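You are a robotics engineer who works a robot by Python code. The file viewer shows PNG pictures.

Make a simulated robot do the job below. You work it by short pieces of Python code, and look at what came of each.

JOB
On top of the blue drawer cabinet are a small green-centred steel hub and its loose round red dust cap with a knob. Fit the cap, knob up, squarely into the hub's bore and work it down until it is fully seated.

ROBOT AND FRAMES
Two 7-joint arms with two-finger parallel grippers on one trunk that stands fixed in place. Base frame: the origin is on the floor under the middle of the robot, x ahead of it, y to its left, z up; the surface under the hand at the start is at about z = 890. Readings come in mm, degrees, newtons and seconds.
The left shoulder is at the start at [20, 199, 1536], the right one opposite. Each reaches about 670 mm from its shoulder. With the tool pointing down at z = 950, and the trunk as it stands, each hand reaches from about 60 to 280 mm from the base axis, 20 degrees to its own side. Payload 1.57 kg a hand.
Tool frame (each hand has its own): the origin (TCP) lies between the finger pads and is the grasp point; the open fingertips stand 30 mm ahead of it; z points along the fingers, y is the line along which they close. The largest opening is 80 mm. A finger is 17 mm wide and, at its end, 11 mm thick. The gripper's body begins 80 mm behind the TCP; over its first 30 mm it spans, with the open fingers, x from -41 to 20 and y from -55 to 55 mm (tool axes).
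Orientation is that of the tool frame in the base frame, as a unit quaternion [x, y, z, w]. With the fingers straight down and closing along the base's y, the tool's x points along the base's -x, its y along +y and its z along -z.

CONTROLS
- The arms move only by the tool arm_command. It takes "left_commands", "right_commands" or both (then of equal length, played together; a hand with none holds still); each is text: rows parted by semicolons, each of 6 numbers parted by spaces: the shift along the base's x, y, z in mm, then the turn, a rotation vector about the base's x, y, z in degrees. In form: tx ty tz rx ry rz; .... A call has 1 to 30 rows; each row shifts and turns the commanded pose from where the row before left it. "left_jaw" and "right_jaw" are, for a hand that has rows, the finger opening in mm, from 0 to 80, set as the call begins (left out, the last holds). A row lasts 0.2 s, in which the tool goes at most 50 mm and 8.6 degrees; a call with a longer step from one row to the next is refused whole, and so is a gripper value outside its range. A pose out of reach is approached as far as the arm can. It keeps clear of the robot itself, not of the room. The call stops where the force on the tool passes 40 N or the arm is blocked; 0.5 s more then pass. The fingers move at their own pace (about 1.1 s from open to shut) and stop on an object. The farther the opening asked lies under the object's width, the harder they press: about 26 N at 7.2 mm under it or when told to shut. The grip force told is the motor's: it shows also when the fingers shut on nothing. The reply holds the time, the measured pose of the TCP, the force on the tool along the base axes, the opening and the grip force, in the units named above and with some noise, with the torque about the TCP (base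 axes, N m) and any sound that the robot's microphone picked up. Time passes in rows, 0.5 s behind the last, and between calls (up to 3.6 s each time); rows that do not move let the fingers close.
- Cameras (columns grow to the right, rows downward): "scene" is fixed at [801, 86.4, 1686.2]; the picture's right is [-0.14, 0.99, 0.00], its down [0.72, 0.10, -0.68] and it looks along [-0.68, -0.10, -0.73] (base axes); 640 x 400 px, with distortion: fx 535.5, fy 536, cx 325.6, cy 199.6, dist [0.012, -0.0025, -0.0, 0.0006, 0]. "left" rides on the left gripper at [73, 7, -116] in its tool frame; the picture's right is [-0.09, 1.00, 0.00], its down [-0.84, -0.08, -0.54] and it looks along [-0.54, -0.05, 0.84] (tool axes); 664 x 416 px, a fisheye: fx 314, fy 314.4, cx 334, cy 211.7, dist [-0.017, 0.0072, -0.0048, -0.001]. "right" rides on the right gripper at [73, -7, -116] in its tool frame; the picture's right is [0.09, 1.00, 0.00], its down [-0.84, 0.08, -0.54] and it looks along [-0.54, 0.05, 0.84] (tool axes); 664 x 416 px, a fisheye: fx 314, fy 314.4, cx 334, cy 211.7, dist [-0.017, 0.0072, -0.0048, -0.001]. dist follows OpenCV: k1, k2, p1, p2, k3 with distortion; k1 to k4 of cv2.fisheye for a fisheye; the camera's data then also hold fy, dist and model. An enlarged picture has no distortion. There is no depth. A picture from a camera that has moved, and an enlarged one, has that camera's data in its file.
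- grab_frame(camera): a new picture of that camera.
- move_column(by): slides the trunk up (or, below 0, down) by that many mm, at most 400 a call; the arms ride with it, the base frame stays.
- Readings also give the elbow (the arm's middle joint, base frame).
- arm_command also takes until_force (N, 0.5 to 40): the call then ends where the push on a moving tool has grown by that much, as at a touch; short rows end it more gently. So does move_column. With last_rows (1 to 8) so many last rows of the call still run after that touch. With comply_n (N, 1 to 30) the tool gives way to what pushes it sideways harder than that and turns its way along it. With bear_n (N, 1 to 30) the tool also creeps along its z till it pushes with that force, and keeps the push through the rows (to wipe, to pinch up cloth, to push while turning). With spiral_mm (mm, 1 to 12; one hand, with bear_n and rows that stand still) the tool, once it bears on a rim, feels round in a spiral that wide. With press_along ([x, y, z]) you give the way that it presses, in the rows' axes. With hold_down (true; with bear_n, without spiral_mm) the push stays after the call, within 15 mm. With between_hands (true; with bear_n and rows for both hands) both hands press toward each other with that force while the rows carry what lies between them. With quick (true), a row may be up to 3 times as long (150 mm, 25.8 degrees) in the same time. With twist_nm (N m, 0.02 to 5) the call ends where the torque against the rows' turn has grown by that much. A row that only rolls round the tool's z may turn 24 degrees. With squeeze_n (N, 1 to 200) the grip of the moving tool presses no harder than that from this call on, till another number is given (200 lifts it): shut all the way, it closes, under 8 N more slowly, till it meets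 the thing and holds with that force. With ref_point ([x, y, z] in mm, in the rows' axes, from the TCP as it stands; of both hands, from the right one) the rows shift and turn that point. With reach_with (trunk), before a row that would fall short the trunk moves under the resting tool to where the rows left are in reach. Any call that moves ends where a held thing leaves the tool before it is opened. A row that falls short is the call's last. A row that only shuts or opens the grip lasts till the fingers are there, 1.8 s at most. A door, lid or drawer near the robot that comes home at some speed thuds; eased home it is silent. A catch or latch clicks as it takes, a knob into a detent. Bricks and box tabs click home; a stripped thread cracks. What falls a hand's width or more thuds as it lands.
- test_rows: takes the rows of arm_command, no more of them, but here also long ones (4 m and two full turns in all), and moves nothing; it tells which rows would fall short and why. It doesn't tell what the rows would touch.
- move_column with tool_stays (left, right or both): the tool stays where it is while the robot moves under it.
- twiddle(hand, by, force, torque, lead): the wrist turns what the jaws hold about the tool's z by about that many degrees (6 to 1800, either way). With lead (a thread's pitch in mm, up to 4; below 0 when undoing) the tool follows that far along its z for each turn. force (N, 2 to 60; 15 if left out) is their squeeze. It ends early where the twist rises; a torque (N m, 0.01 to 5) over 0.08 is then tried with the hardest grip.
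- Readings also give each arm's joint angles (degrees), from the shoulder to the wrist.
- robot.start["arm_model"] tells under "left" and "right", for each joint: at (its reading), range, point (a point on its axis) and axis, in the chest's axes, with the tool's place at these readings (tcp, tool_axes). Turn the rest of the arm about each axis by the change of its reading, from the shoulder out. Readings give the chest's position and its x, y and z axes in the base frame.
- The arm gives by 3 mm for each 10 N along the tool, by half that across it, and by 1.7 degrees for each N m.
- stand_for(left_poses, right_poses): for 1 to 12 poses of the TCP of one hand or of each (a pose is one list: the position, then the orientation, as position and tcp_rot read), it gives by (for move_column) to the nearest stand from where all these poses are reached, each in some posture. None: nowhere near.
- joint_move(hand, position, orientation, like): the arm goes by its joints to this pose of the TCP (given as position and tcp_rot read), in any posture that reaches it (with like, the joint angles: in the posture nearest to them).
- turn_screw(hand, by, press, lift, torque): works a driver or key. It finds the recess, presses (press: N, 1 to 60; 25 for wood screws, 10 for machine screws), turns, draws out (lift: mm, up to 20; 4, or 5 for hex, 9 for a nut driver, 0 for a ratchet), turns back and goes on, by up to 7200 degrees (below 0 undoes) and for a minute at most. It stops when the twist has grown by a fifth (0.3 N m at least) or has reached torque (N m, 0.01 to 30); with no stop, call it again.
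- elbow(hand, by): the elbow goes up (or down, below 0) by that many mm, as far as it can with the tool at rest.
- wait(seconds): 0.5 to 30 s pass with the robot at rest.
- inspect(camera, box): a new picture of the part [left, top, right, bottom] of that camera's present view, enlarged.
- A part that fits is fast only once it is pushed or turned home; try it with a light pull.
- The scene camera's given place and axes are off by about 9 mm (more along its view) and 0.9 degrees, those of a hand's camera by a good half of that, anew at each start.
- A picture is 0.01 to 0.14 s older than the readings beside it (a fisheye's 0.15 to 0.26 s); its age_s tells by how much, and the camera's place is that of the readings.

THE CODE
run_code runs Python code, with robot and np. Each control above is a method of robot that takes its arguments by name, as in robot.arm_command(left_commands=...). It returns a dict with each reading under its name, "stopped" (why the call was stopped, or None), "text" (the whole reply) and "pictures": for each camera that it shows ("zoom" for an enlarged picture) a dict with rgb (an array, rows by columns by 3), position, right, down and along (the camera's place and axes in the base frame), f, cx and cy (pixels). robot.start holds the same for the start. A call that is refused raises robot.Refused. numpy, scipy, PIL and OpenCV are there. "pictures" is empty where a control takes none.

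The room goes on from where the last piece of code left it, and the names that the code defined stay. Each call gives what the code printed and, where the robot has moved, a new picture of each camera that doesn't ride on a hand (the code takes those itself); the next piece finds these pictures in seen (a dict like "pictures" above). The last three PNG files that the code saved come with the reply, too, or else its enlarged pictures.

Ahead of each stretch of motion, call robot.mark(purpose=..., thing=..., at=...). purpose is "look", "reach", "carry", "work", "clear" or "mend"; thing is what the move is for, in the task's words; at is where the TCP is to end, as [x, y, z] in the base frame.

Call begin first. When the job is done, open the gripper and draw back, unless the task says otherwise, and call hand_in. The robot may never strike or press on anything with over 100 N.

Request:
begin()

```text
The code runs in /workdir/runs/start0.
time_s: 0.0
left_position: [397.6, 295.2, 1182.4]
left_tcp_rot: [0.001, 1.0, 0.0, 0.0]
left_contact_force: [-0.3, -0.6, 0.0]
left_wrist_torque: [0.0, -0.03, -0.01]
left_gripper_width: 80.0
left_gripper_force: 0.1
left_joint angles: [43.2, 34.5, -35.7, 65.7, 47.4, -92.3, 11.8]
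left_elbow: [176.9, 323.0, 1399.9]
right_position: [253.5, -302.1, 1148.6]
right_tcp_rot: [-0.001, 1.0, -0.001, 0.001]
right_contact_force: [-0.4, 0.4, -0.3]
right_wrist_torque: [-0.04, 0.01, -0.01]
right_gripper_width: 80.0
right_gripper_force: 0.0
right_joint angles: [-1.9, 43.8, -9.9, 108.8, 42.6, -95.2, 19.9]
right_elbow: [43.8, -362.2, 1359.4]
trunk travel left (down, up): [-911.0, 329.0]
chest position: [0.2, 0.7, 1534.5]
chest axes: [[1.0, 0.0, 0.0], [0.0, 1.0, 0.0], [0.0, 0.0, 1.0]]
at 0 s; pictures: scene
```

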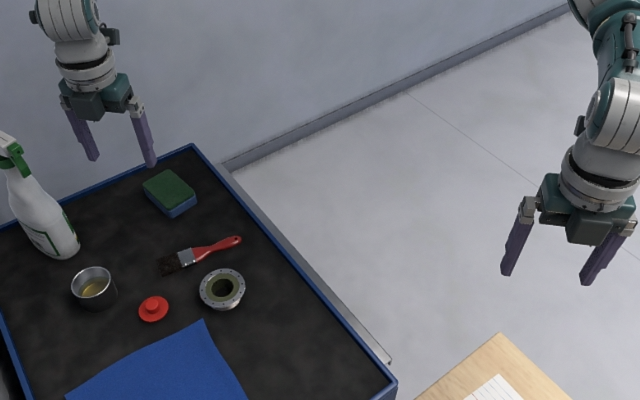

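```python
from PIL import Image
import cv2
print(robot.start.keys())
print(robot.start['arm_model'])
def sv(p,name):
    Image.fromarray(p['rgb']).save(name)
def info(p):
    print({k:(np.round(v,4).tolist() if not isinstance(v,str) else v) for k,v in p.items() if k!='rgb'}, p['rgb'].shape)
s0=robot.start['pictures']['scene']; info(s0)
z=robot.inspect(camera='scene',box=[120,250,270,345])
z0=z['pictures']['zoom']; info(z0); sv(z0,'z0.png')
r=robot.grab_frame(camera='right'); r0=r['pictures']['right']; info(r0); sv(r0,'r0.png')
l=robot.grab_frame(camera='left'); l0=l['pictures']['left']; info(l0); sv(l0,'l0.png')
```

```text
dict_keys(['stopped', 'text', 'time_s', 'left_position', 'left_tcp_rot', 'left_contact_force', 'left_wrist_torque', 'left_gripper_width', 'left_gripper_force', 'left_joint angles', 'left_elbow', 'right_position', 'right_tcp_rot', 'right_contact_force', 'right_wrist_torque', 'right_gripper_width', 'right_gripper_force', 'right_joint angles', 'right_elbow', 'trunk travel left (down, up)', 'chest position', 'chest axes', 'pictures', 'arm_model'])
{'left': {'at': [43.24, 34.49, -35.73, 65.66, 47.35, -92.28, 11.84], 'range': [[-66.0, 170.0], [-23.0, 147.0], [-147.0, 147.0], [2.0, 144.0], [-164.0, 164.0], [-115.0, 115.0], [-172.0, 172.0]], 'point': [[20.0, 137.8, 0.0], [20.0, 198.9, 0.0], [60.5, 239.6, -43.1], [176.5, 321.8, -135.3], [250.2, 326.0, -150.3], [397.1, 295.2, -144.3], [397.1, 295.2, -199.3]], 'axis': [[0.0, -1.0, 0.0], [0.7284, 0.0, 0.6851], [-0.5646, -0.5663, 0.6004], [-0.1104, -0.669, -0.735], [-0.9779, 0.2051, -0.0397], [-0.2052, -0.9787, 0.0], [0.0001, 0.0, 1.0]], 'slides': [False, False, False, False, False, False, False], 'tcp': [397.1, 295.2, -354.3], 'tool_axes': [[-1.0, 0.0, 0.0001], [0.0, 1.0, 0.0], [-0.0001, 0.0, -1.0]]}, 'right': {'at':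 [-1.85, 43.76, -9.94, 108.8, 42.63, -95.17, 19.94], 'range': [[-66.0, 170.0], [-23.0, 147.0], [-147.0, 147.0], [2.0, 144.0], [-164.0, 164.0], [-115.0, 115.0], [-172.0, 172.0]], 'point': [[20.0, -137.8, 0.0], [20.0, -198.9, 0.0], [18.3, -248.6, -51.8], [40.1, -361.1, -176.6], [113.9, -353.1, -189.5], [254.4, -301.9, -176.0], [254.4, -302.0, -231.0]], 'axis': [[0.0, -1.0, 0.0], [-0.9995, 0.0, 0.0323], [-0.0233, -0.6916, -0.7219], [0.1945, -0.7114, 0.6753], [0.9358, 0.3409, 0.0896], [0.3422, -0.9396, 0.001], [-0.0001, -0.0011, -1.0]], 'slides': [False, False, False, False, False, False, False], 'tcp': [254.4, -302.2, -386.0], 'tool_axes': [[-1.0, -0.0012, 0.0001], [-0.0012, 1.0, -0.0011], [-0.0001, -0.0011, -1.0]]}}
{'position': [801.0, 86.4, 1686.2], 'right': [-0.142, 0.9899, 0.0], 'down': [0.723, 0.1038, -0.683], 'along': [-0.6761, -0.097, -0.7304], 'f': 535.5, 'cx': 325.6, 'cy': 199.6, 'fy': 536.0, 'dist': [0.012, -0.0025, -0.0, 0.0006, 0.0], 'model': 'radial', 'age_s': 0.097} (400, 640, 3)
{'position': [801.0, 86.4, 1686.2], 'right': [-0.142, 0.9899, 0.0], 'down': [0.723, 0.1038, -0.683], 'along': [-0.6761, -0.097, -0.7304], 'f': 2239.2, 'cx': 865.6, 'cy': -210.3, 'age_s': 0.097} (397, 640, 3)
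{'position': [182.0, -307.5, 1265.9], 'right': [-0.0922, 0.9957, -0.0023], 'down': [0.837, 0.0788, 0.5416], 'along': [0.5395, 0.0481, -0.8406], 'f': 314.0, 'cx': 334.0, 'cy': 211.7, 'fy': 314.4, 'dist': [-0.017, 0.0072, -0.0048, -0.001], 'model': 'fisheye', 'age_s': 0.198} (416, 664, 3)
{'position': [323.1, 303.0, 1297.5], 'right': [0.091, 0.9959, -0.0004], 'down': [0.8377, -0.0764, 0.5406], 'along': [0.5384, -0.0495, -0.8412], 'f': 314.0, 'cx': 334.0, 'cy': 211.7, 'fy': 314.4, 'dist': [-0.017, 0.0072, -0.0048, -0.001], 'model': 'fisheye', 'age_s': 0.209} (416, 664, 3)
at 0 s; pictures: z0.png, r0.png, l0.png
```

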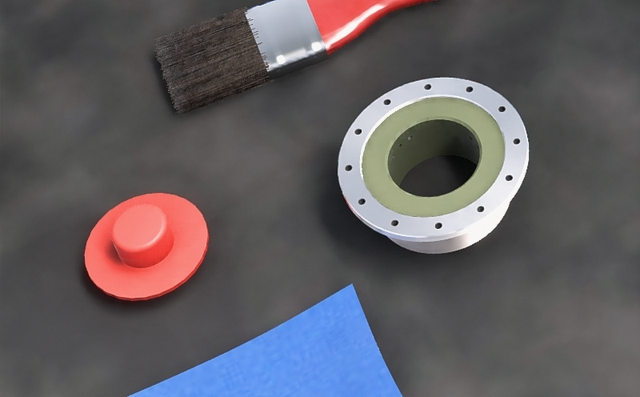

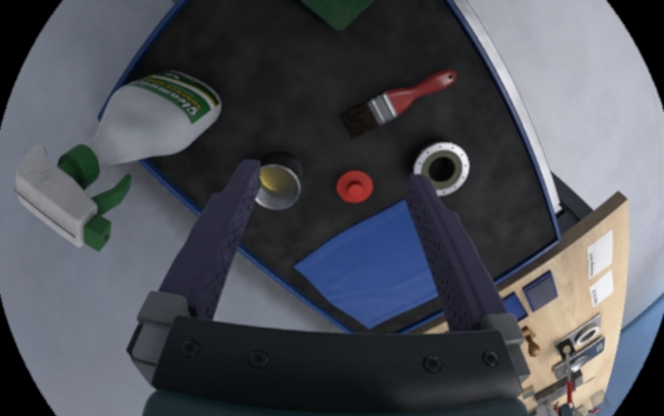

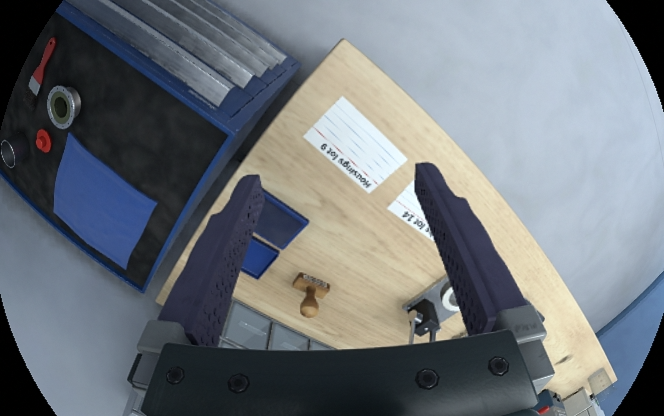

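```python
def zoom(cam,box,name):
    p=robot.inspect(camera=cam,box=box)['pictures']['zoom']; info(p); sv(p,name); return p
zr=zoom('right',[325,125,485,225],'zr.png')
zl=zoom('left',[10,70,130,170],'zl.png')
zs=zoom('scene',[130,285,180,330],'zs.png')
```

```text
{'position': [182.0, -307.5, 1265.9], 'right': [-0.0922, 0.9957, -0.0023], 'down': [0.837, 0.0788, 0.5416], 'along': [0.5395, 0.0481, -0.8406], 'f': 1165.7, 'cx': 34.2, 'cy': 485.5, 'age_s': 0.198} (664, 664, 3)
{'position': [323.1, 303.0, 1297.5], 'right': [0.091, 0.9959, -0.0004], 'down': [0.8377, -0.0764, 0.5406], 'along': [0.5384, -0.0495, -0.8412], 'f': 334.2, 'cx': 716.6, 'cy': 716.6, 'age_s': 0.209} (664, 664, 3)
{'position': [801.0, 86.4, 1686.2], 'right': [-0.142, 0.9899, 0.0], 'down': [0.723, 0.1038, -0.683], 'along': [-0.6761, -0.097, -0.7304], 'f': 4726.7, 'cx': 1824.1, 'cy': -751.9, 'age_s': 0.097} (397, 640, 3)
at 0 s; pictures: zr.png, zl.png, zs.png
```

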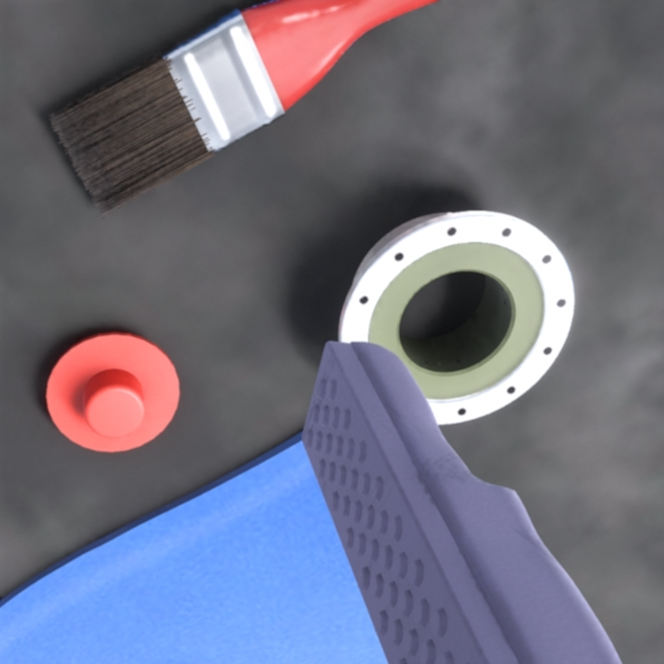

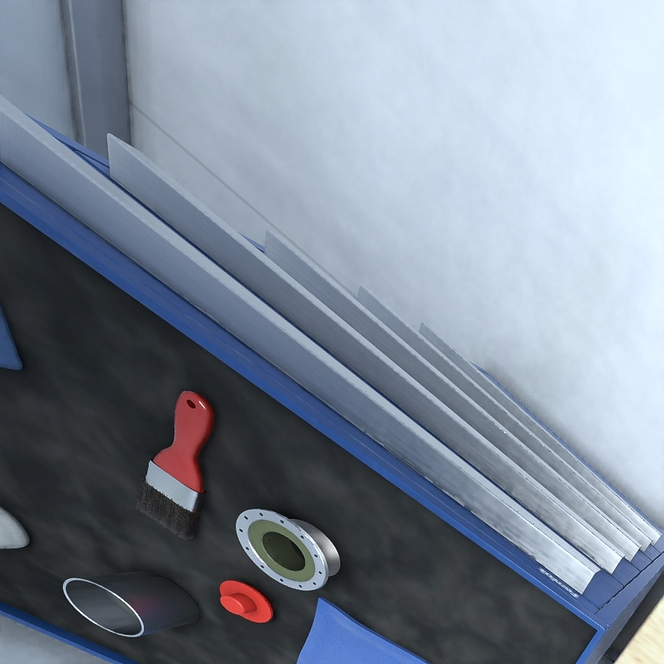

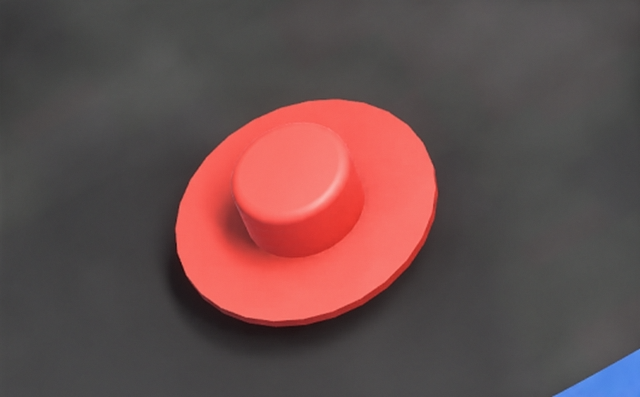

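```python
def ray(p,u,v):
    fx=p['f']; fy=p.get('fy',fx)
    K=np.array([[fx,0,p['cx']],[0,fy,p['cy']],[0,0,1.]])
    pt=np.array([[[u,v]]],float)
    if p.get('model')=='fisheye':
        x,y=cv2.fisheye.undistortPoints(pt,K,np.array(p['dist']))[0,0]
    elif p.get('model')=='radial':
        x,y=cv2.undistortPoints(pt,K,np.array(p['dist']))[0,0]
    else:
        x,y=(u-p['cx'])/fx,(v-p['cy'])/fy
    d=x*np.array(p['right'])+y*np.array(p['down'])+np.array(p['along'])
    return np.array(p['position'],float),d/np.linalg.norm(d)
def tri(*rays):
    A=np.zeros((3,3));b=np.zeros(3)
    for o,d in rays:
        M=np.eye(3)-np.outer(d,d);A+=M;b+=M@o
    X=np.linalg.solve(A,b)
    return X,[round(float(np.linalg.norm(np.cross(X-o,d))),1) for o,d in rays]
def onz(p,u,v,z):
    o,d=ray(p,u,v); return o+d*(z-o[2])/d[2]
def proj(p,X):
    X=np.atleast_2d(X)-np.array(p['position'])
    c=np.stack([X@np.array(p['right']),X@np.array(p['down']),X@np.array(p['along'])],1)
    fx=p['f']; fy=p.get('fy',fx)
    K=np.array([[fx,0,p['cx']],[0,fy,p['cy']],[0,0,1.]])
    if p.get('model')=='fisheye':
        return cv2.fisheye.projectPoints(c[None],np.zeros(3),np.zeros(3),K,np.array(p['dist']))[0][0]
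    return cv2.projectPoints(c,np.zeros(3),np.zeros(3),K,np.array(p.get('dist',[0,0,0,0,0.]),float))[0][:,0]
print('knob',tri(ray(z0,140,227),ray(zr,114,410),ray(zl,231,603)), tri(ray(z0,140,227),ray(zr,114,410)))
print('hub',tri(ray(z0,434,157),ray(zr,457,321),ray(zl,281,550)), tri(ray(z0,434,157),ray(zr,457,321)))
print('cloth',tri(ray(z0,352,284),ray(zl,320,597)))
print('brush corner',tri(ray(z0,176,111),ray(zr,103,208),ray(zl,192,540)))
zs2=zoom('scene',[190,260,256,318],'zs2.png')
zl2=zoom('left',[25,80,90,160],'zl2.png')
zr2=zoom('right',[330,162,380,212],'zr2.png')
```

```text
knob (array([ 369.67485004, -262.96399735,  912.9487723 ]), [7.3, 4.7, 7.9]) (array([ 369.30904214, -264.27837309,  923.64442976]), [0.3, 0.3])
hub (array([ 324.06324319, -155.97459633,  917.52802276]), [6.8, 4.9, 7.0]) (array([ 324.33170144, -158.98945868,  926.94006995]), [1.7, 1.7])
cloth (array([ 370.36810289, -180.62180809,  889.42015483]), [7.3, 7.3])
brush corner (array([ 305.16429887, -274.44730854,  895.2344534 ]), [9.8, 4.6, 9.2])
{'position': [801.0, 86.4, 1686.2], 'right': [-0.142, 0.9899, 0.0], 'down': [0.723, 0.1038, -0.683], 'along': [-0.6761, -0.097, -0.7304], 'f': 3671.9, 'cx': 1023.0, 'cy': -413.7, 'age_s': 0.097} (397, 640, 3)
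{'position': [323.1, 303.0, 1297.5], 'right': [0.091, 0.9959, -0.0004], 'down': [0.8377, -0.0764, 0.5406], 'along': [0.5384, -0.0495, -0.8412], 'f': 874.3, 'cx': 1547.7, 'cy': 754.9, 'age_s': 0.209} (664, 664, 3)
{'position': [182.0, -307.5, 1265.9], 'right': [-0.0922, 0.9957, -0.0023], 'down': [0.837, 0.0788, 0.5416], 'along': [0.5395, 0.0481, -0.8406], 'f': 2477.0, 'cx': 163.6, 'cy': 529.9, 'age_s': 0.198} (664, 664, 3)
at 0 s; pictures: zs2.png, zl2.png, zr2.png
```

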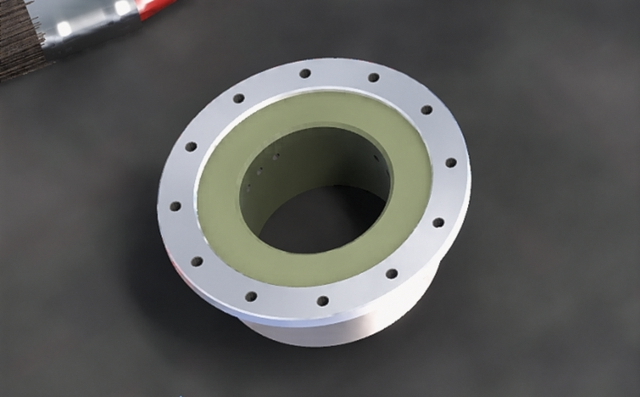

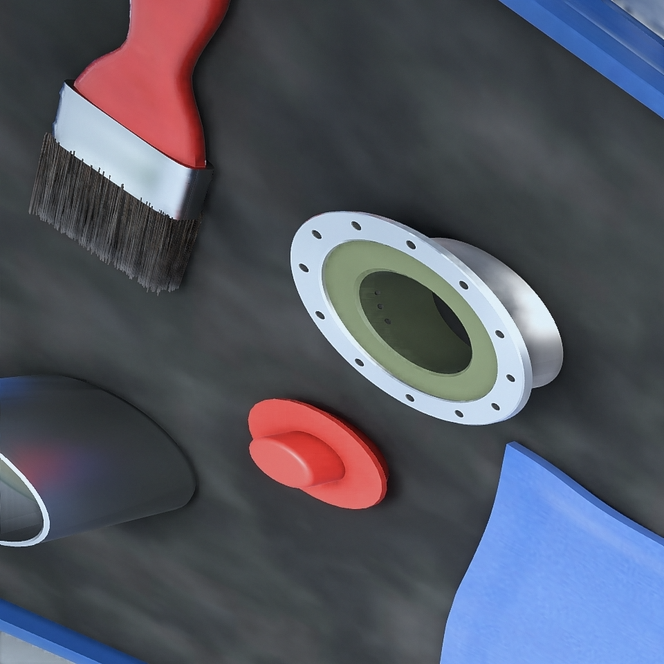

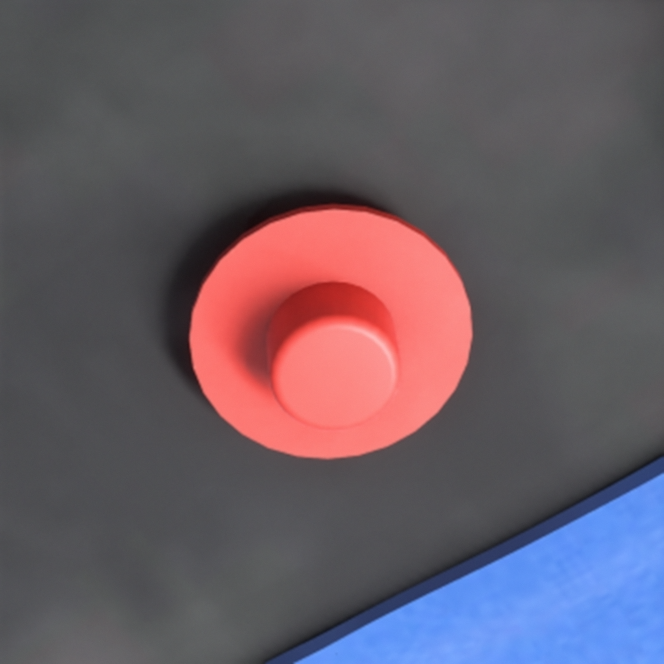

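```python
a=zoom('scene',[206,274,240,302],'a.png')
b=zoom('right',[418,145,466,193],'b.png')
c=zoom('left',[48,92,76,122],'c.png')
print(robot.stand_for(right_poses=[[369,-264,935,0,1,0,0],[324,-159,965,0,1,0,0],[369,-264,1030,0,1,0,0]]))
```

```text
{'position': [801.0, 86.4, 1686.2], 'right': [-0.142, 0.9899, 0.0], 'down': [0.723, 0.1038, -0.683], 'along': [-0.6761, -0.097, -0.7304], 'f': 7601.4, 'cx': 1776.0, 'cy': -1054.7, 'age_s': 0.097} (397, 640, 3)
{'position': [182.0, -307.5, 1265.9], 'right': [-0.0922, 0.9957, -0.0023], 'down': [0.837, 0.0788, 0.5416], 'along': [0.5395, 0.0481, -0.8406], 'f': 2477.0, 'cx': -573.4, 'cy': 692.6, 'age_s': 0.198} (664, 664, 3)
{'position': [323.1, 303.0, 1297.5], 'right': [0.091, 0.9959, -0.0004], 'down': [0.8377, -0.0764, 0.5406], 'along': [0.5384, -0.0495, -0.8412], 'f': 2185.6, 'cx': 3160.7, 'cy': 1426.0, 'age_s': 0.209} (664, 664, 3)
{'stopped': None, 'text': 'by: -300.0', 'by': -300.0, 'pictures': {}}
at 0 s; pictures: scene, a.png, b.png, c.png
```

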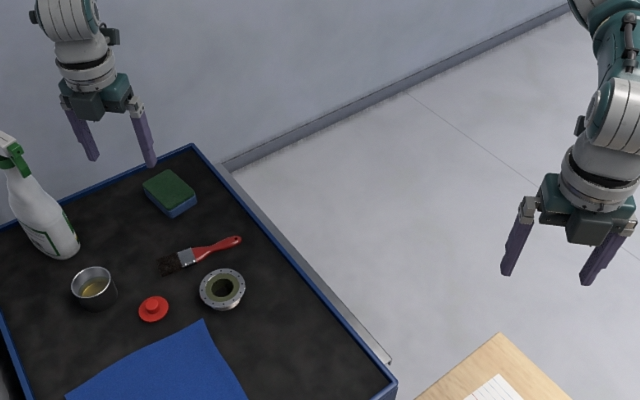

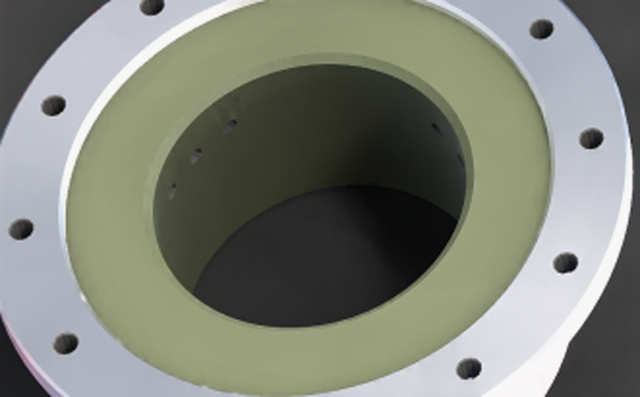

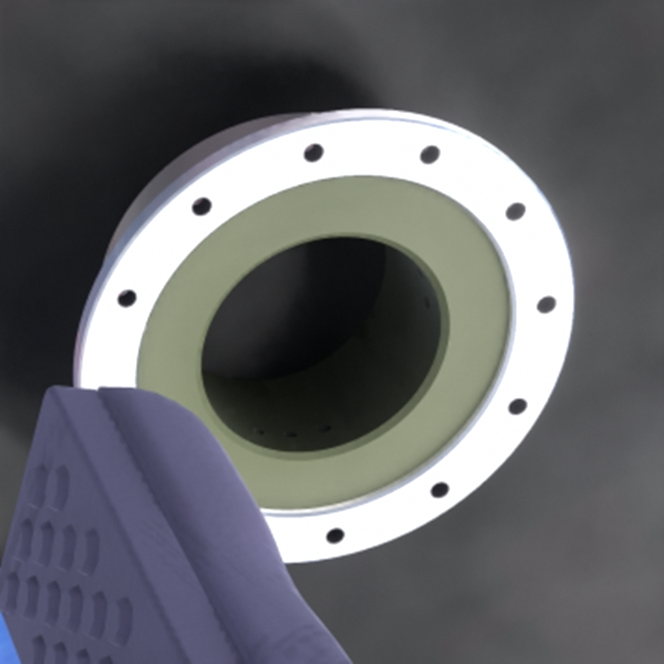

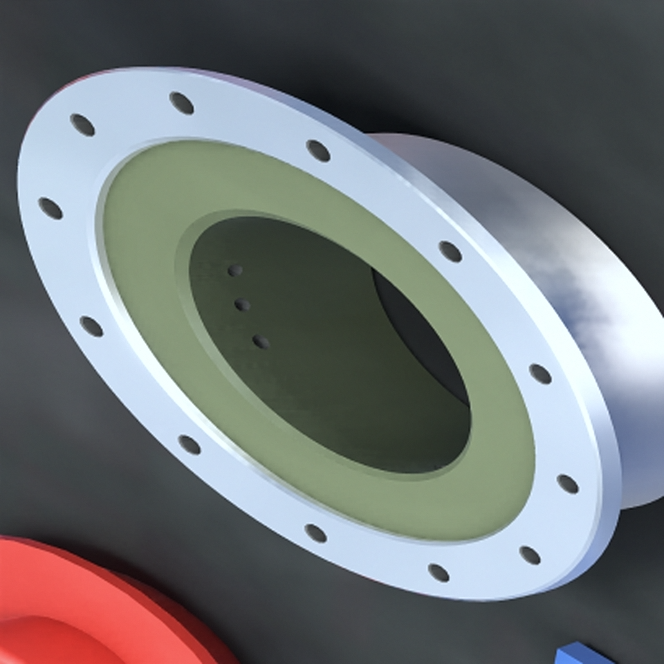

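```python
print('table corner',tri(ray(s0,499,333),ray(l0,344,39)))
print('paper corner',tri(ray(s0,498,374),ray(l0,342,97)))
print('cab corner',tri(ray(s0,396,382),ray(l0,235,134),ray(r0,558,240)))
print('cup rim centre',tri(ray(s0,91,282),ray(r0,276,187),ray(l0,8,153)))
print('bottle neck',tri(ray(s0,5,160),ray(r0,78,165)))
print('bottle trigger tip',tri(ray(s0,27,177),ray(r0,129,175)))
print('bottle base',onz(s0,58,246,895))
for P in ([369,-264,935],[324,-159,965],[369,-264,1030],[324,-159,1030],[254,-302,1148]):
    print(P,robot.stand_for(right_poses=[P+[0,1,0,0]])['text'])
print(robot.test_rows(right_commands="115 38 -100 0 0 0; 0 0 -50 0 0 0; 0 0 -60 0 0 0")['text'])
```

```text
table corner (array([329.6169041 , 308.75195251, 900.7154214 ]), [5.9, 5.9])
paper corner (array([403.37493081, 300.20635289, 905.7880051 ]), [5.5, 5.5])
cab corner (array([440.55339117, 144.91587087, 891.67875161]), [9.7, 8.3, 8.2])
cup rim centre (array([ 358.49230036, -362.89776176,  939.37679728]), [9.7, 4.6, 9.0])
bottle neck (array([ 261.75998349, -490.80619825, 1111.45017545]), [7.4, 7.4])
bottle trigger tip (array([ 276.73076004, -452.74415435, 1096.11595222]), [6.7, 6.7])
bottle base [ 256.91669652 -496.65326391  895.        ]
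[369, -264, 935] by: -300.0
[324, -159, 965] by: -200.0
[369, -264, 1030] by: -200.0
[324, -159, 1030] by: -100.0
[254, -302, 1148] by: 0.0
right hand would fall short: row 2, 3 (row 2: the arm is stretched; short by 29.0 mm and 0.0 degrees; the last pose is in reach with the trunk moved by -150.0 mm; with reach_with the robot looks for a place from which the rows are in reach)
at 0 s; pictures: scene
```

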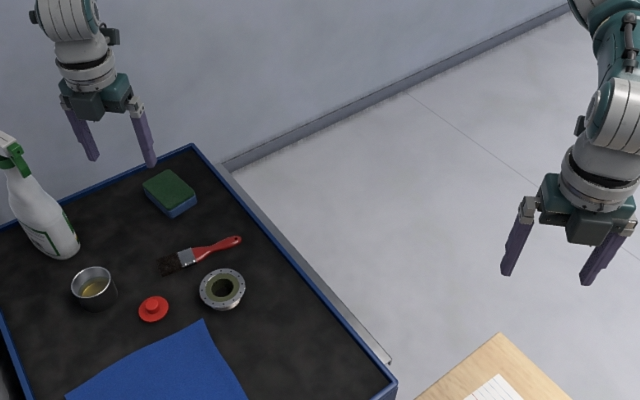

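```python
from scipy.spatial.transform import Rotation as Rot
st=robot.start
def toolT(r,h='right'):
    return np.array(r[h+'_position'],float),Rot.from_quat(r[h+'_tcp_rot']).as_matrix()
P0,R0=toolT(st)
f1=zoom('right',[215,145,285,215],'f1.png')
f2=zoom('right',[390,160,460,230],'f2.png')
for p,sg,n in ((f1,-1,'f1.png'),(f2,1,'f2.png')):
    pts=np.array([[8.5,sg*40,30],[-8.5,sg*40,30],[8.5,sg*51,30],[8.5,sg*40,0],[-8.5,sg*40,0]])
    uv=proj(p,P0+pts@R0.T); print(uv)
    im=p['rgb'].copy()
    for u,v in uv: cv2.circle(im,(int(round(u)),int(round(v))),3,(255,255,0),-1)
    Image.fromarray(im).save(n)
print(r['text'])
```

```text
{'position': [182.0, -307.5, 1265.9], 'right': [-0.0922, 0.9957, -0.0023], 'down': [0.837, 0.0788, 0.5416], 'along': [0.5395, 0.0481, -0.8406], 'f': 2477.0, 'cx': 1029.6, 'cy': 599.7, 'age_s': 0.198} (664, 664, 3)
{'position': [182.0, -307.5, 1265.9], 'right': [-0.0922, 0.9957, -0.0023], 'down': [0.837, 0.0788, 0.5416], 'along': [0.5395, 0.0481, -0.8406], 'f': 2477.0, 'cx': -424.0, 'cy': 473.5, 'age_s': 0.198} (664, 664, 3)
[[394.96868465 129.7560053 ]
 [407.09592686 369.27713015]
 [218.42619123 114.82472078]
 [272.50712693 345.68426048]
 [294.81595278 614.28371184]]
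[[189.76099743 109.14022166]
 [134.14031764 337.43949132]
 [356.67761324 123.25738651]
 [304.63567002 338.60129431]
 [231.96296491 592.36409425]]
taken
at 0 s; pictures: f1.png, f2.png
```

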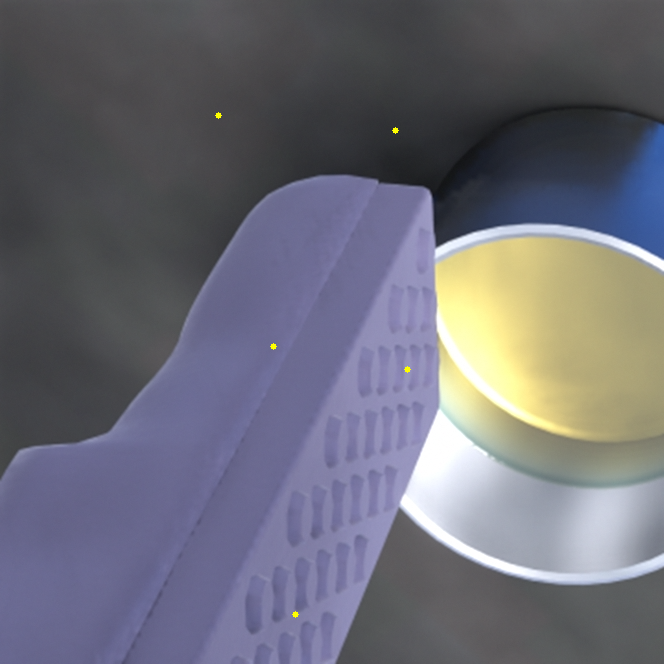

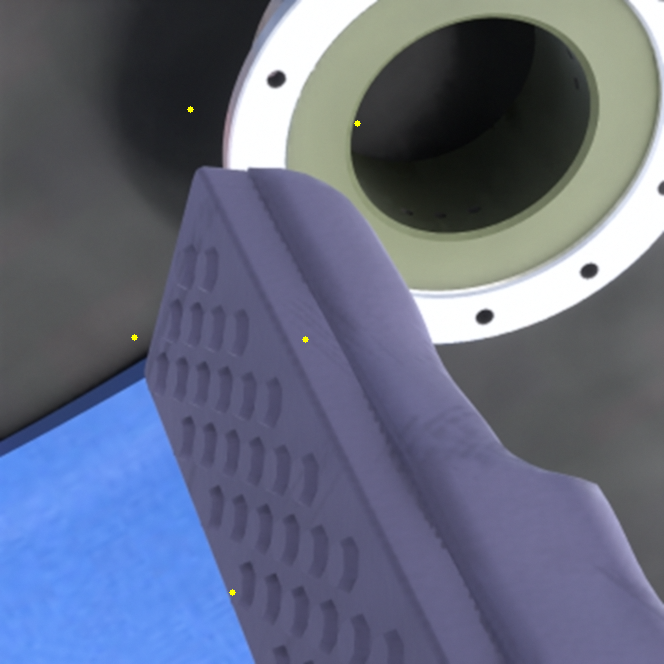

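```python
def rows(d,rot=(0,0,0),n=None,step=30,ease=True):
    d=np.array(d,float); rot=np.array(rot,float)
    if n is None: n=int(max(2,np.ceil(np.linalg.norm(d)/step),np.ceil(np.linalg.norm(rot)/5)))
    w=np.sin(np.pi*(np.arange(n)+.5)/n)+0.3 if ease else np.ones(n)
    w=w/w.sum()
    return '; '.join(' '.join('%.3f'%x for x in np.r_[d*k,rot*k]) for k in w)
views=[dict(P=P0,R=R0,hub=b,cap=zr2,full=r0)]
robot.mark(purpose='reach',thing='red dust cap',at=[366,-264,935])
m=robot.arm_command(right_commands=rows(np.array([366,-264,1148.6])-P0,n=5),right_jaw=46)
print(m['text'])
r1=robot.grab_frame(camera='right')['pictures']['right']; sv(r1,'r1.png'); info(r1)
def zoomat(cam,full,X,half,name):
    u,v=proj(full,np.array(X,float))[0]
    return zoom(cam,[int(u-half),int(v-half),int(u+half),int(v+half)],name)
h1=zoomat('right',r1,[324,-158,922],38,'h1.png')
c1=zoomat('right',r1,[368,-264,908],28,'c1.png')
P1,R1=toolT(m)
```

```text
time_s: 1.4
left_position: [397.5, 295.3, 1182.4]
left_tcp_rot: [0.001, 1.0, 0.0, 0.0]
left_contact_force: [0.6, -0.4, -0.4]
left_wrist_torque: [-0.02, 0.01, -0.02]
left_gripper_width: 80.0
left_gripper_force: 0.0
left_joint angles: [43.2, 34.5, -35.7, 65.7, 47.3, -92.3, 11.9]
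left_elbow: [176.9, 323.0, 1399.9]
right_position: [365.7, -263.6, 1149.7]
right_tcp_rot: [0.0, 1.0, 0.0, -0.002]
right_contact_force: [0.4, -0.9, 0.8]
right_wrist_torque: [0.03, -0.02, 0.02]
right_gripper_width: 45.7
right_gripper_force: 0.1
right_joint angles: [29.7, 28.1, -24.2, 76.4, 35.4, -95.7, 13.8]
right_elbow: [147.7, -302.1, 1363.7]
right joints allow a turn about the tool's z of: [200.0, -200.0]
trunk travel left (down, up): [-911.0, 329.0]
chest position: [0.2, 0.7, 1534.5]
chest axes: [[1.0, 0.0, 0.0], [0.0, 1.0, 0.0], [0.0, 0.0, 1.0]]
{'position': [294.6, -269.9, 1266.1], 'right': [-0.0953, 0.9955, -0.001], 'down': [0.8379, 0.0809, 0.5398], 'along': [0.5374, 0.0506, -0.8418], 'f': 314.0, 'cx': 334.0, 'cy': 211.7, 'fy': 314.4, 'dist': [-0.017, 0.0072, -0.0048, -0.001], 'model': 'fisheye', 'age_s': 0.217} (416, 664, 3)
{'position': [294.6, -269.9, 1266.1], 'right': [-0.0953, 0.9955, -0.001], 'down': [0.8379, 0.0809, 0.5398], 'along': [0.5374, 0.0506, -0.8418], 'f': 1893.3, 'cx': -360.1, 'cy': 1301.6, 'age_s': 0.217} (664, 664, 3)
{'position': [294.6, -269.9, 1266.1], 'right': [-0.0953, 0.9955, -0.001], 'down': [0.8379, 0.0809, 0.5398], 'along': [0.5374, 0.0506, -0.8418], 'f': 2477.0, 'cx': 340.7, 'cy': 1300.7, 'age_s': 0.217} (664, 664, 3)
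at 1 s; pictures: scene, r1.png, h1.png, c1.png
```

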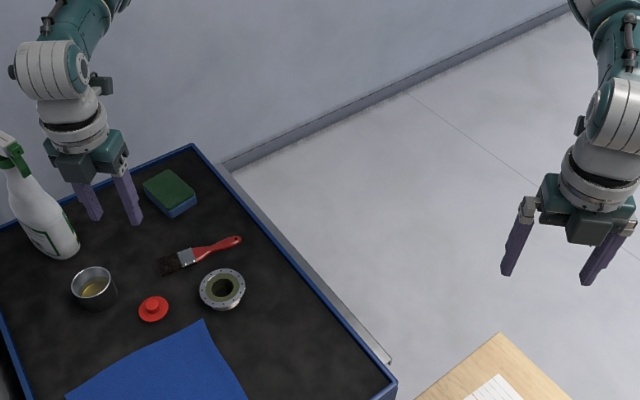

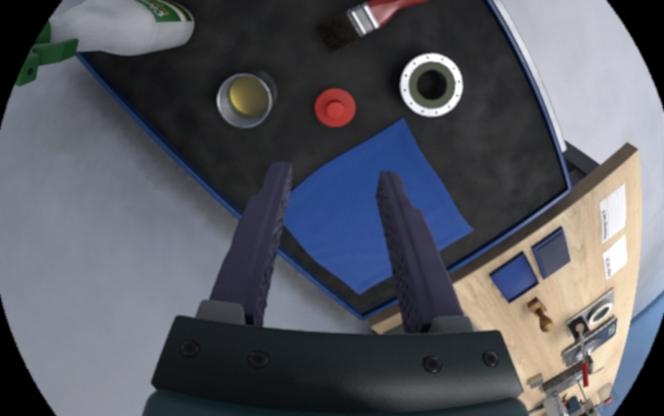

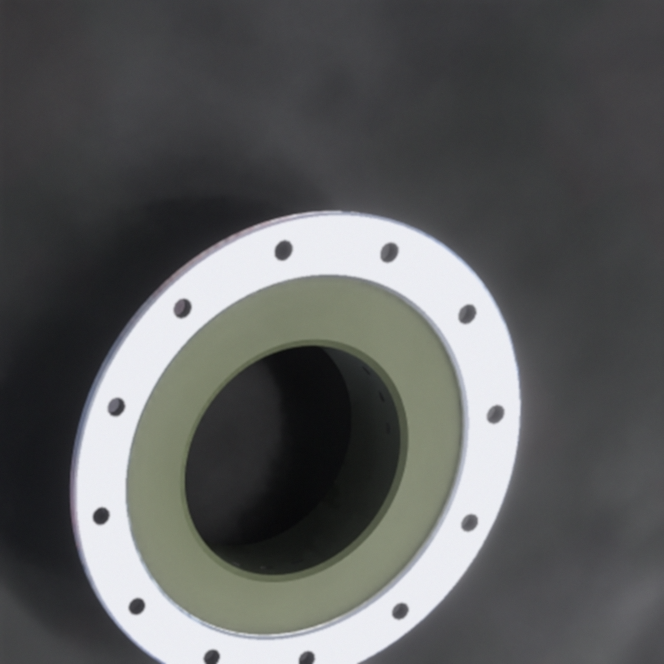

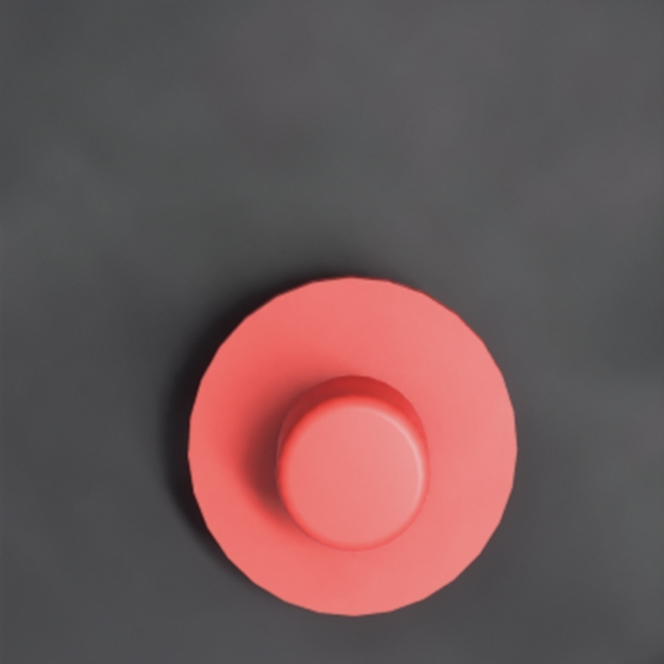

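```python
h1=zoom('right',[394,47,470,123],'h1.png')
g1=zoom('right',[255,140,415,230],'g1.png')
print('knob',tri(ray(zr2,335,372),ray(c1,353,472)))
print('flange',tri(ray(zr2,331,334),ray(c1,352,448)))
for pa,pb in (((313,153),(283,250)),((430,154),(389,252)),((546,304),(495,413)),((127,298),(116,406)),((439,490),(400,611))):
    print(tri(ray(b,*pa),ray(h1,*pb)))
```

```text
{'position': [294.6, -269.9, 1266.1], 'right': [-0.0953, 0.9955, -0.001], 'down': [0.8379, 0.0809, 0.5398], 'along': [0.5374, 0.0506, -0.8418], 'f': 1981.6, 'cx': -380.8, 'cy': 1246.4, 'age_s': 0.217} (664, 664, 3)
{'position': [294.6, -269.9, 1266.1], 'right': [-0.0953, 0.9955, -0.001], 'down': [0.8379, 0.0809, 0.5398], 'along': [0.5374, 0.0506, -0.8418], 'f': 1248.9, 'cx': 327.3, 'cy': 443.1, 'age_s': 0.217} (664, 664, 3)
knob (array([ 389.65489092, -259.19540221,  887.1539519 ]), [0.2, 0.2])
flange (array([ 389.43662713, -259.25735879,  873.6324542 ]), [0.2, 0.2])
(array([ 326.37013757, -136.95286835,  839.68537047]), [1.5, 1.5])
(array([ 324.71376167, -116.14761713,  839.43480089]), [1.7, 1.7])
(array([351.12776911, -85.76944888, 839.22734554]), [1.8, 1.8])
(array([ 357.3425441 , -162.65484225,  838.76134571]), [1.2, 1.2])
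(array([391.68069477, -92.42520471, 837.89209908]), [1.6, 1.6])
at 1 s; pictures: h1.png, g1.png
```

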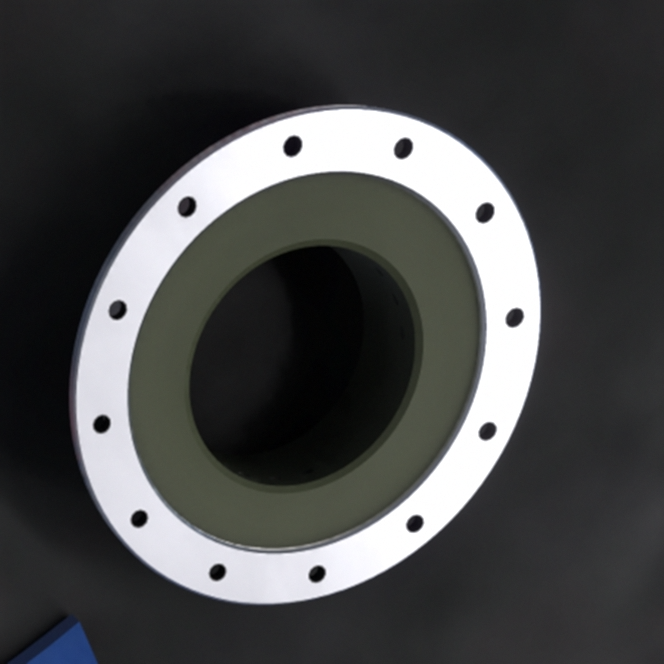

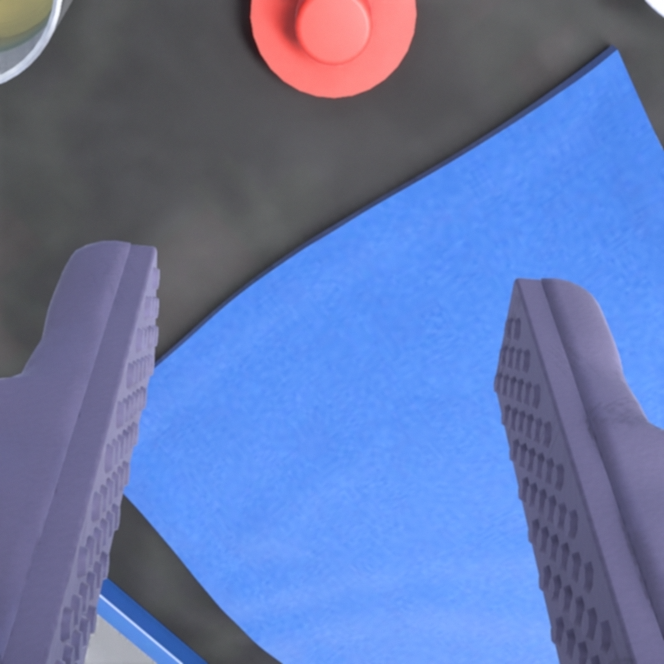

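```python
def refine(p,pts,rad=14):
    g=p['rgb'].astype(float).mean(2); out=[]
    for u,v in pts:
        u=int(round(u));v=int(round(v))
        w=g[v-rad:v+rad+1,u-rad:u+rad+1]
        yy,xx=np.mgrid[-rad:rad+1,-rad:rad+1]
        hi=np.percentile(w,80); lo=w.min()
        mk=(w<lo+0.65*(hi-lo)).astype(np.uint8)
        n,lab=cv2.connectedComponents(mk)
        mk=lab==lab[rad,rad]
        out.append((u+xx[mk].mean(),v+yy[mk].mean()))
    return np.array(out)
H0=dict(zip([0,1,2,3,4,5,6,10,11],refine(b,[(313,153),(430,154),(515,211),(546,304),(517,406),(439,490),(335,535),(127,298),(201,206)])))
H1=dict(zip(range(12),refine(h1,[(292,146),(403,148),(485,212),(514,317),(487,431),(415,523),(317,574),(217,572),(139,518),(102,424),(117,310),(187,206)])))
X=[]
for k in H0:
    t=tri(ray(b,*H0[k]),ray(h1,*H1[k])); print(k,t)
```

```text
0 (array([ 307.43038717, -157.84300952,  894.58183099]), [0.2, 0.2])
1 (array([ 306.01695473, -139.68380341,  894.63575801]), [0.2, 0.2])
2 (array([ 313.90910681, -123.24713329,  894.57251839]), [0.2, 0.2])
3 (array([ 329.00309562, -112.89084718,  894.44149309]), [0.1, 0.1])
4 (array([ 347.23953517, -111.45478875,  894.36332322]), [0.1, 0.1])
5 (array([ 363.75812144, -119.33601428,  894.25231889]), [0.1, 0.1])
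6 (array([ 374.18371629, -134.28501295,  894.04854784]), [0.1, 0.1])
10 (array([ 334.29795329, -180.75117198,  894.41107548]), [0.2, 0.2])
11 (array([ 317.77968661, -172.87090193,  894.48911505]), [0.2, 0.2])
at 1 s; pictures: none, as the robot has not moved
```

```python
robot.mark(purpose='reach',thing='red dust cap',at=[386,-260,906])
m=robot.move_column(by=-200)
print(m['text'])
P2,R2=toolT(m)
r2=robot.grab_frame(camera='right')['pictures']['right']; sv(r2,'r2.png'); info(r2)
h2=zoomat('right',r2,[341,-146,894],65,'h2.png')
c2=zoomat('right',r2,[389,-259,878],45,'c2.png')
```

```text
time_s: 4.4
left_position: [397.2, 296.3, 981.8]
left_tcp_rot: [0.001, 1.0, 0.0, 0.0]
left_contact_force: [-0.2, -0.2, 0.3]
left_wrist_torque: [0.03, -0.03, 0.02]
left_gripper_width: 80.0
left_gripper_force: 0.0
left_joint angles: [43.2, 34.5, -35.6, 65.7, 47.3, -92.3, 11.8]
left_elbow: [175.7, 322.5, 1199.9]
right_position: [366.0, -263.7, 950.3]
right_tcp_rot: [-0.001, 1.0, -0.002, 0.0]
right_contact_force: [0.2, 0.0, -0.2]
right_wrist_torque: [0.05, 0.01, 0.01]
right_gripper_width: 45.7
right_gripper_force: 0.0
right_joint angles: [29.5, 28.1, -23.9, 76.5, 35.2, -95.5, 13.8]
right_elbow: [147.6, -301.7, 1161.1]
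trunk travel left (down, up): [-711.0, 529.0]
chest position: [-0.1, -0.0, 1336.3]
chest axes: [[1.0, 0.0, 0.0], [0.0, 1.0, 0.0], [0.0, 0.0, 1.0]]
{'position': [293.0, -269.5, 1066.3], 'right': [-0.0933, 0.9957, -0.0013], 'down': [0.8362, 0.0791, 0.5426], 'along': [0.5403, 0.0495, -0.84], 'f': 314.0, 'cx': 334.0, 'cy': 211.7, 'fy': 314.4, 'dist': [-0.017, 0.0072, -0.0048, -0.001], 'model': 'fisheye', 'age_s': 0.225} (416, 664, 3)
{'position': [293.0, -269.5, 1066.3], 'right': [-0.0933, 0.9957, -0.0013], 'down': [0.8362, 0.0791, 0.5426], 'along': [0.5403, 0.0495, -0.84], 'f': 918.5, 'cx': -356.8, 'cy': 610.9, 'age_s': 0.225} (664, 664, 3)
{'position': [293.0, -269.5, 1066.3], 'right': [-0.0933, 0.9957, -0.0013], 'down': [0.8362, 0.0791, 0.5426], 'along': [0.5403, 0.0495, -0.84], 'f': 2251.9, 'cx': 316.8, 'cy': 566.7, 'age_s': 0.225} (664, 664, 3)
at 4 s; pictures: scene, r2.png, h2.png, c2.png
```

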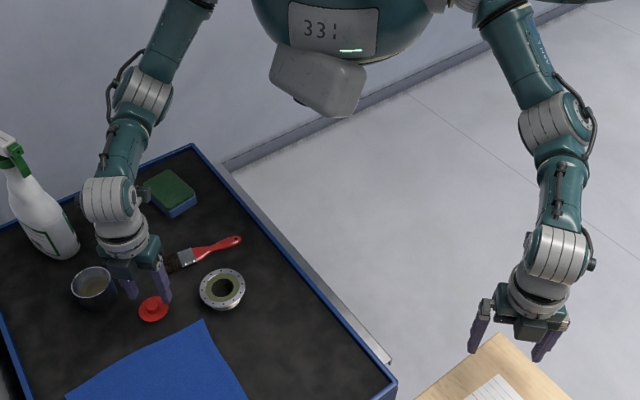

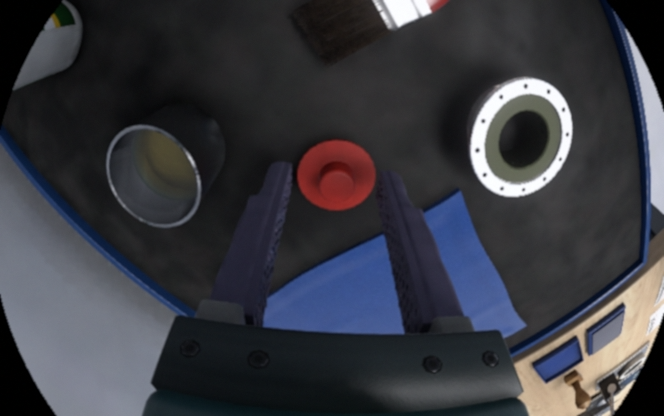

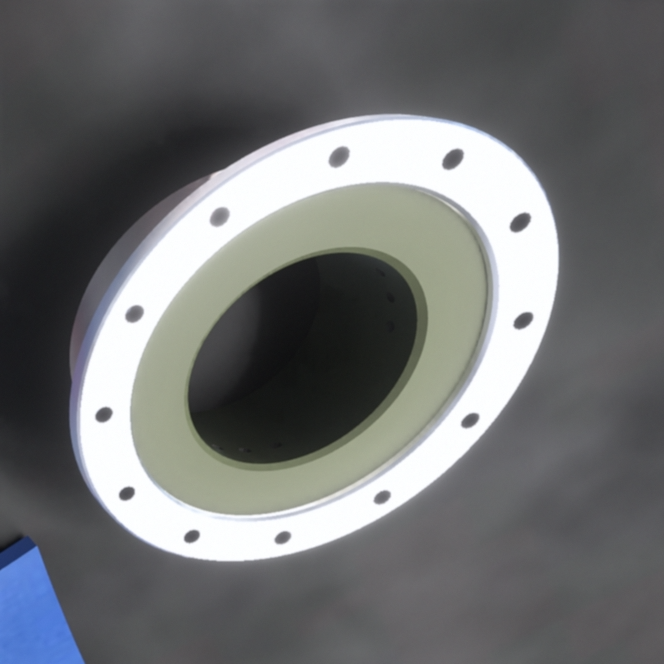

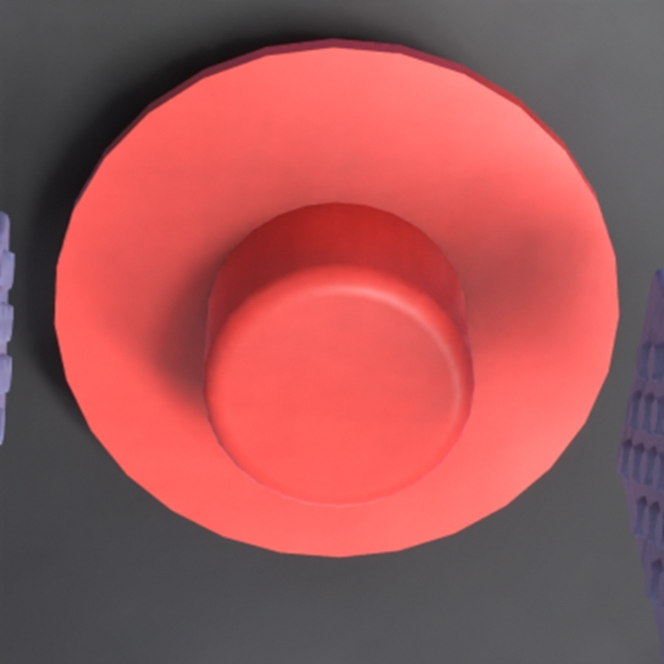

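```python
from scipy.optimize import least_squares
H2=dict(zip(range(12),refine(h2,[(339,156),(453,158),(520,222),(523,320),(470,420),(382,497),(283,537),(192,536),(127,493),(104,414),(134,313),(219,216)],16)))
def flange_edge(p,thr=0.8):
    im=p['rgb'].astype(float)
    red=(im[...,0]-im[...,2]>50)
    top=np.median(im[...,0][red])
    mk=((im[...,0]>thr*top)&(im[...,0]-im[...,2]>40)).astype(np.uint8)
    cs,_=cv2.findContours(mk,cv2.RETR_EXTERNAL,cv2.CHAIN_APPROX_NONE)
    cc=max(cs,key=cv2.contourArea)[:,0].astype(float)
    return cc[np.linspace(0,len(cc)-1,48,endpoint=False).astype(int)]
def nray(p,uv):
    uv=np.atleast_2d(np.array(uv,float))
    return np.c_[(uv[:,0]-p['cx'])/p['f'],(uv[:,1]-p['cy'])/p['f'],np.ones(len(uv))]
def camR(p): return np.array([p['right'],p['down'],p['along']]).T
V=[dict(P=P0,R=R0,h=b,H=H0,c=zr2),dict(P=P1,R=R1,h=h1,H=H1,c=c1),dict(P=P2,R=R2,h=h2,H=H2,c=c2)]
for v in V:
    v['E']=flange_edge(v['c'])
    print(np.round(v['R'].T@(np.array(v['h']['position'])-v['P']),1), np.round(Rot.from_matrix(v['R'].T@camR(v['h'])).as_rotvec(degrees=True),2))
Rc0=Rot.from_matrix([v['R'].T@camR(v['h']) for v in V]).mean().as_matrix(); tc0=np.array([73,-7,-116.])
tips=[(f1,(430,187),1,-1,80),(f1,(439,410),-1,-1,80),(f2,(200,167),1,1,80),(f2,(145,376),-1,1,80),(g1,(155,247),1,-1,45.7),(g1,(517,279),1,1,45.7),(g1,(496,386),-1,1,45.7)]
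def cam(x,i):
    Rc=Rot.from_rotvec(x[0:3],degrees=True).as_matrix()@Rc0; tc=tc0+x[3:6]
    if i is None: return Rc,tc
    e=x[18+6*i:24+6*i]; v=V[i]
    R=Rot.from_rotvec(e[:3],degrees=True).as_matrix()@v['R']; P=v['P']+e[3:]
    return R@Rc,P+R@tc
def res(x,parts=False):
    out=[x[0:3]/0.4,x[3:6]/3.5]
    hub=x[6:9];th=x[9];rh=x[10];cap=x[11:14];rc=x[14];hw,dy,dz=x[15:18]
    out.append(np.array([(hw-8.2)/0.5,(dy-0.3)/0.6,dz/0.7]))
    Rc,tc=cam(x,None)
    t=[]
    for p,uv,sx,sy,w in tips:
        c_=Rc.T@(np.array([sx*hw,sy*(w/2+dy),30+dz])-tc)
        t+=list((c_[:2]/c_[2]-nray(p,uv)[0,:2])*160/0.25)
    out.append(np.array(t))
    for i,v in enumerate(V):
        e=x[18+6*i:24+6*i]; out.append(np.r_[e[:3]/0.15,e[3:]/0.5])
        R,T=cam(x,i)
        ks=np.array(list(v['H'].keys())); an=np.radians(th-30*ks)
        Xw=hub+np.c_[rh*np.cos(an),rh*np.sin(an),0*an]
        c_=(Xw-T)@R
        out.append(((c_[:,:2]/c_[:,2:]-nray(v['h'],list(v['H'].values()))[:,:2])*v['h']['f']/0.6).ravel())
        if v.get('E') is not None:
            d=nray(v['c'],v['E'])@R.T; Q=T+d*((cap[2]-T[2])/d[:,2])[:,None]
            out.append((np.linalg.norm(Q[:,:2]-cap[:2],axis=1)-rc)/0.2)
    return out if parts else np.concatenate(out)
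x0=np.r_[np.zeros(6),341,-146,894,200,35,389,-259,874,24,8.2,0.3,0,np.zeros(18)]
S=least_squares(res,x0); x=S.x
sd=np.sqrt(np.diag(np.linalg.inv(S.jac.T@S.jac)))
np.set_printoptions(suppress=True,precision=2)
print(x[:18]);print(sd[:18]);print(x[18:].reshape(-1,6))
print([round(float(np.sqrt((p**2).mean())),2) for p in res(x,True)])
def wray(i,p,uv):
    R,T=cam(x,i); d=(nray(p,uv)@R.T)[0]; return T,d/np.linalg.norm(d)
print('knob',tri(wray(0,zr2,(335,372)),wray(1,c1,(353,472)),wray(2,c2,(339,387))))
print('cloth',tri(wray(1,g1,(617,50)),wray(2,h2,(38,546))))
```

```text
[  71.3   -5.5 -117.4] [-26.43 -24.15  82.33]
[  71.6   -6.3 -116.1] [-26.58 -24.28  81.99]
[  73.    -6.1 -116. ] [-26.71 -24.15  82.28]
[  -0.26    0.12   -0.15    3.5    -1.67   -4.65  329.3  -153.39  916.25
  199.47   33.71  375.8  -261.31  897.81   23.85    8.23    0.83    0.23]
[0.11 0.11 0.15 0.74 0.41 1.47 0.88 0.55 1.69 0.17 0.1  0.86 0.42 1.73
 0.07 0.13 0.31 0.69]
[[ 0.09 -0.21 -0.06  0.65  0.22  0.49]
 [-0.16  0.38  0.11 -1.51 -0.64 -0.1 ]
 [ 0.13 -0.15 -0.05  0.86  0.42 -0.38]]
[0.47, 1.0, 0.55, 0.53, 0.95, 0.21, 0.34, 1.77, 0.44, 0.34, 1.01, 0.21, 0.32]
knob (array([ 375.7 , -261.29,  910.11]), [0.0, 0.0, 0.1])
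cloth (array([ 378.53, -175.94,  894.  ]), [0.1, 0.1])
at 4 s; pictures: none, as the robot has not moved
```

```python
m=robot.wait(seconds=0.5)
print(m['right_position'],m['right_tcp_rot'],m['right_contact_force'])
P2b,R2b=toolT(m)
h2b=zoomat('right',r2,[341,-146,894],65,'h2b.png')
c2b=zoomat('right',r2,[389,-259,878],45,'c2b.png')
H2b=dict(zip(range(12),refine(h2b,list(H2.values()),16)))
print(np.array(list(H2b.values()))-np.array(list(H2.values())))
sz=zoom('scene',[100,240,260,340],'sz.png')
```

```text
[365.9, -263.6, 950.0] [-0.001, 1.0, -0.002, 0.0] [0.5, 0.1, -0.1]
{'position': [292.9, -269.4, 1066.0], 'right': [-0.0935, 0.9956, -0.0013], 'down': [0.8363, 0.0793, 0.5424], 'along': [0.5402, 0.0497, -0.8401], 'f': 918.5, 'cx': -356.8, 'cy': 610.9, 'age_s': 0.203} (664, 664, 3)
{'position': [292.9, -269.4, 1066.0], 'right': [-0.0935, 0.9956, -0.0013], 'down': [0.8363, 0.0793, 0.5424], 'along': [0.5402, 0.0497, -0.8401], 'f': 2251.9, 'cx': 316.8, 'cy': 566.7, 'age_s': 0.203} (664, 664, 3)
[[4.1  1.28]
 [4.62 1.38]
 [4.95 1.63]
 [4.74 2.17]
 [4.14 2.51]
 [3.5  2.8 ]
 [2.98 3.07]
 [2.79 2.86]
 [2.41 2.81]
 [2.45 2.42]
 [2.83 2.04]
 [3.38 1.58]]
{'position': [801.0, 86.4, 1686.2], 'right': [-0.142, 0.9899, 0.0], 'down': [0.723, 0.1038, -0.683], 'along': [-0.6761, -0.097, -0.7304], 'f': 2127.4, 'cx': 897.7, 'cy': -160.2, 'age_s': 0.101} (397, 640, 3)
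at 5 s; pictures: scene, h2b.png, c2b.png, sz.png
```

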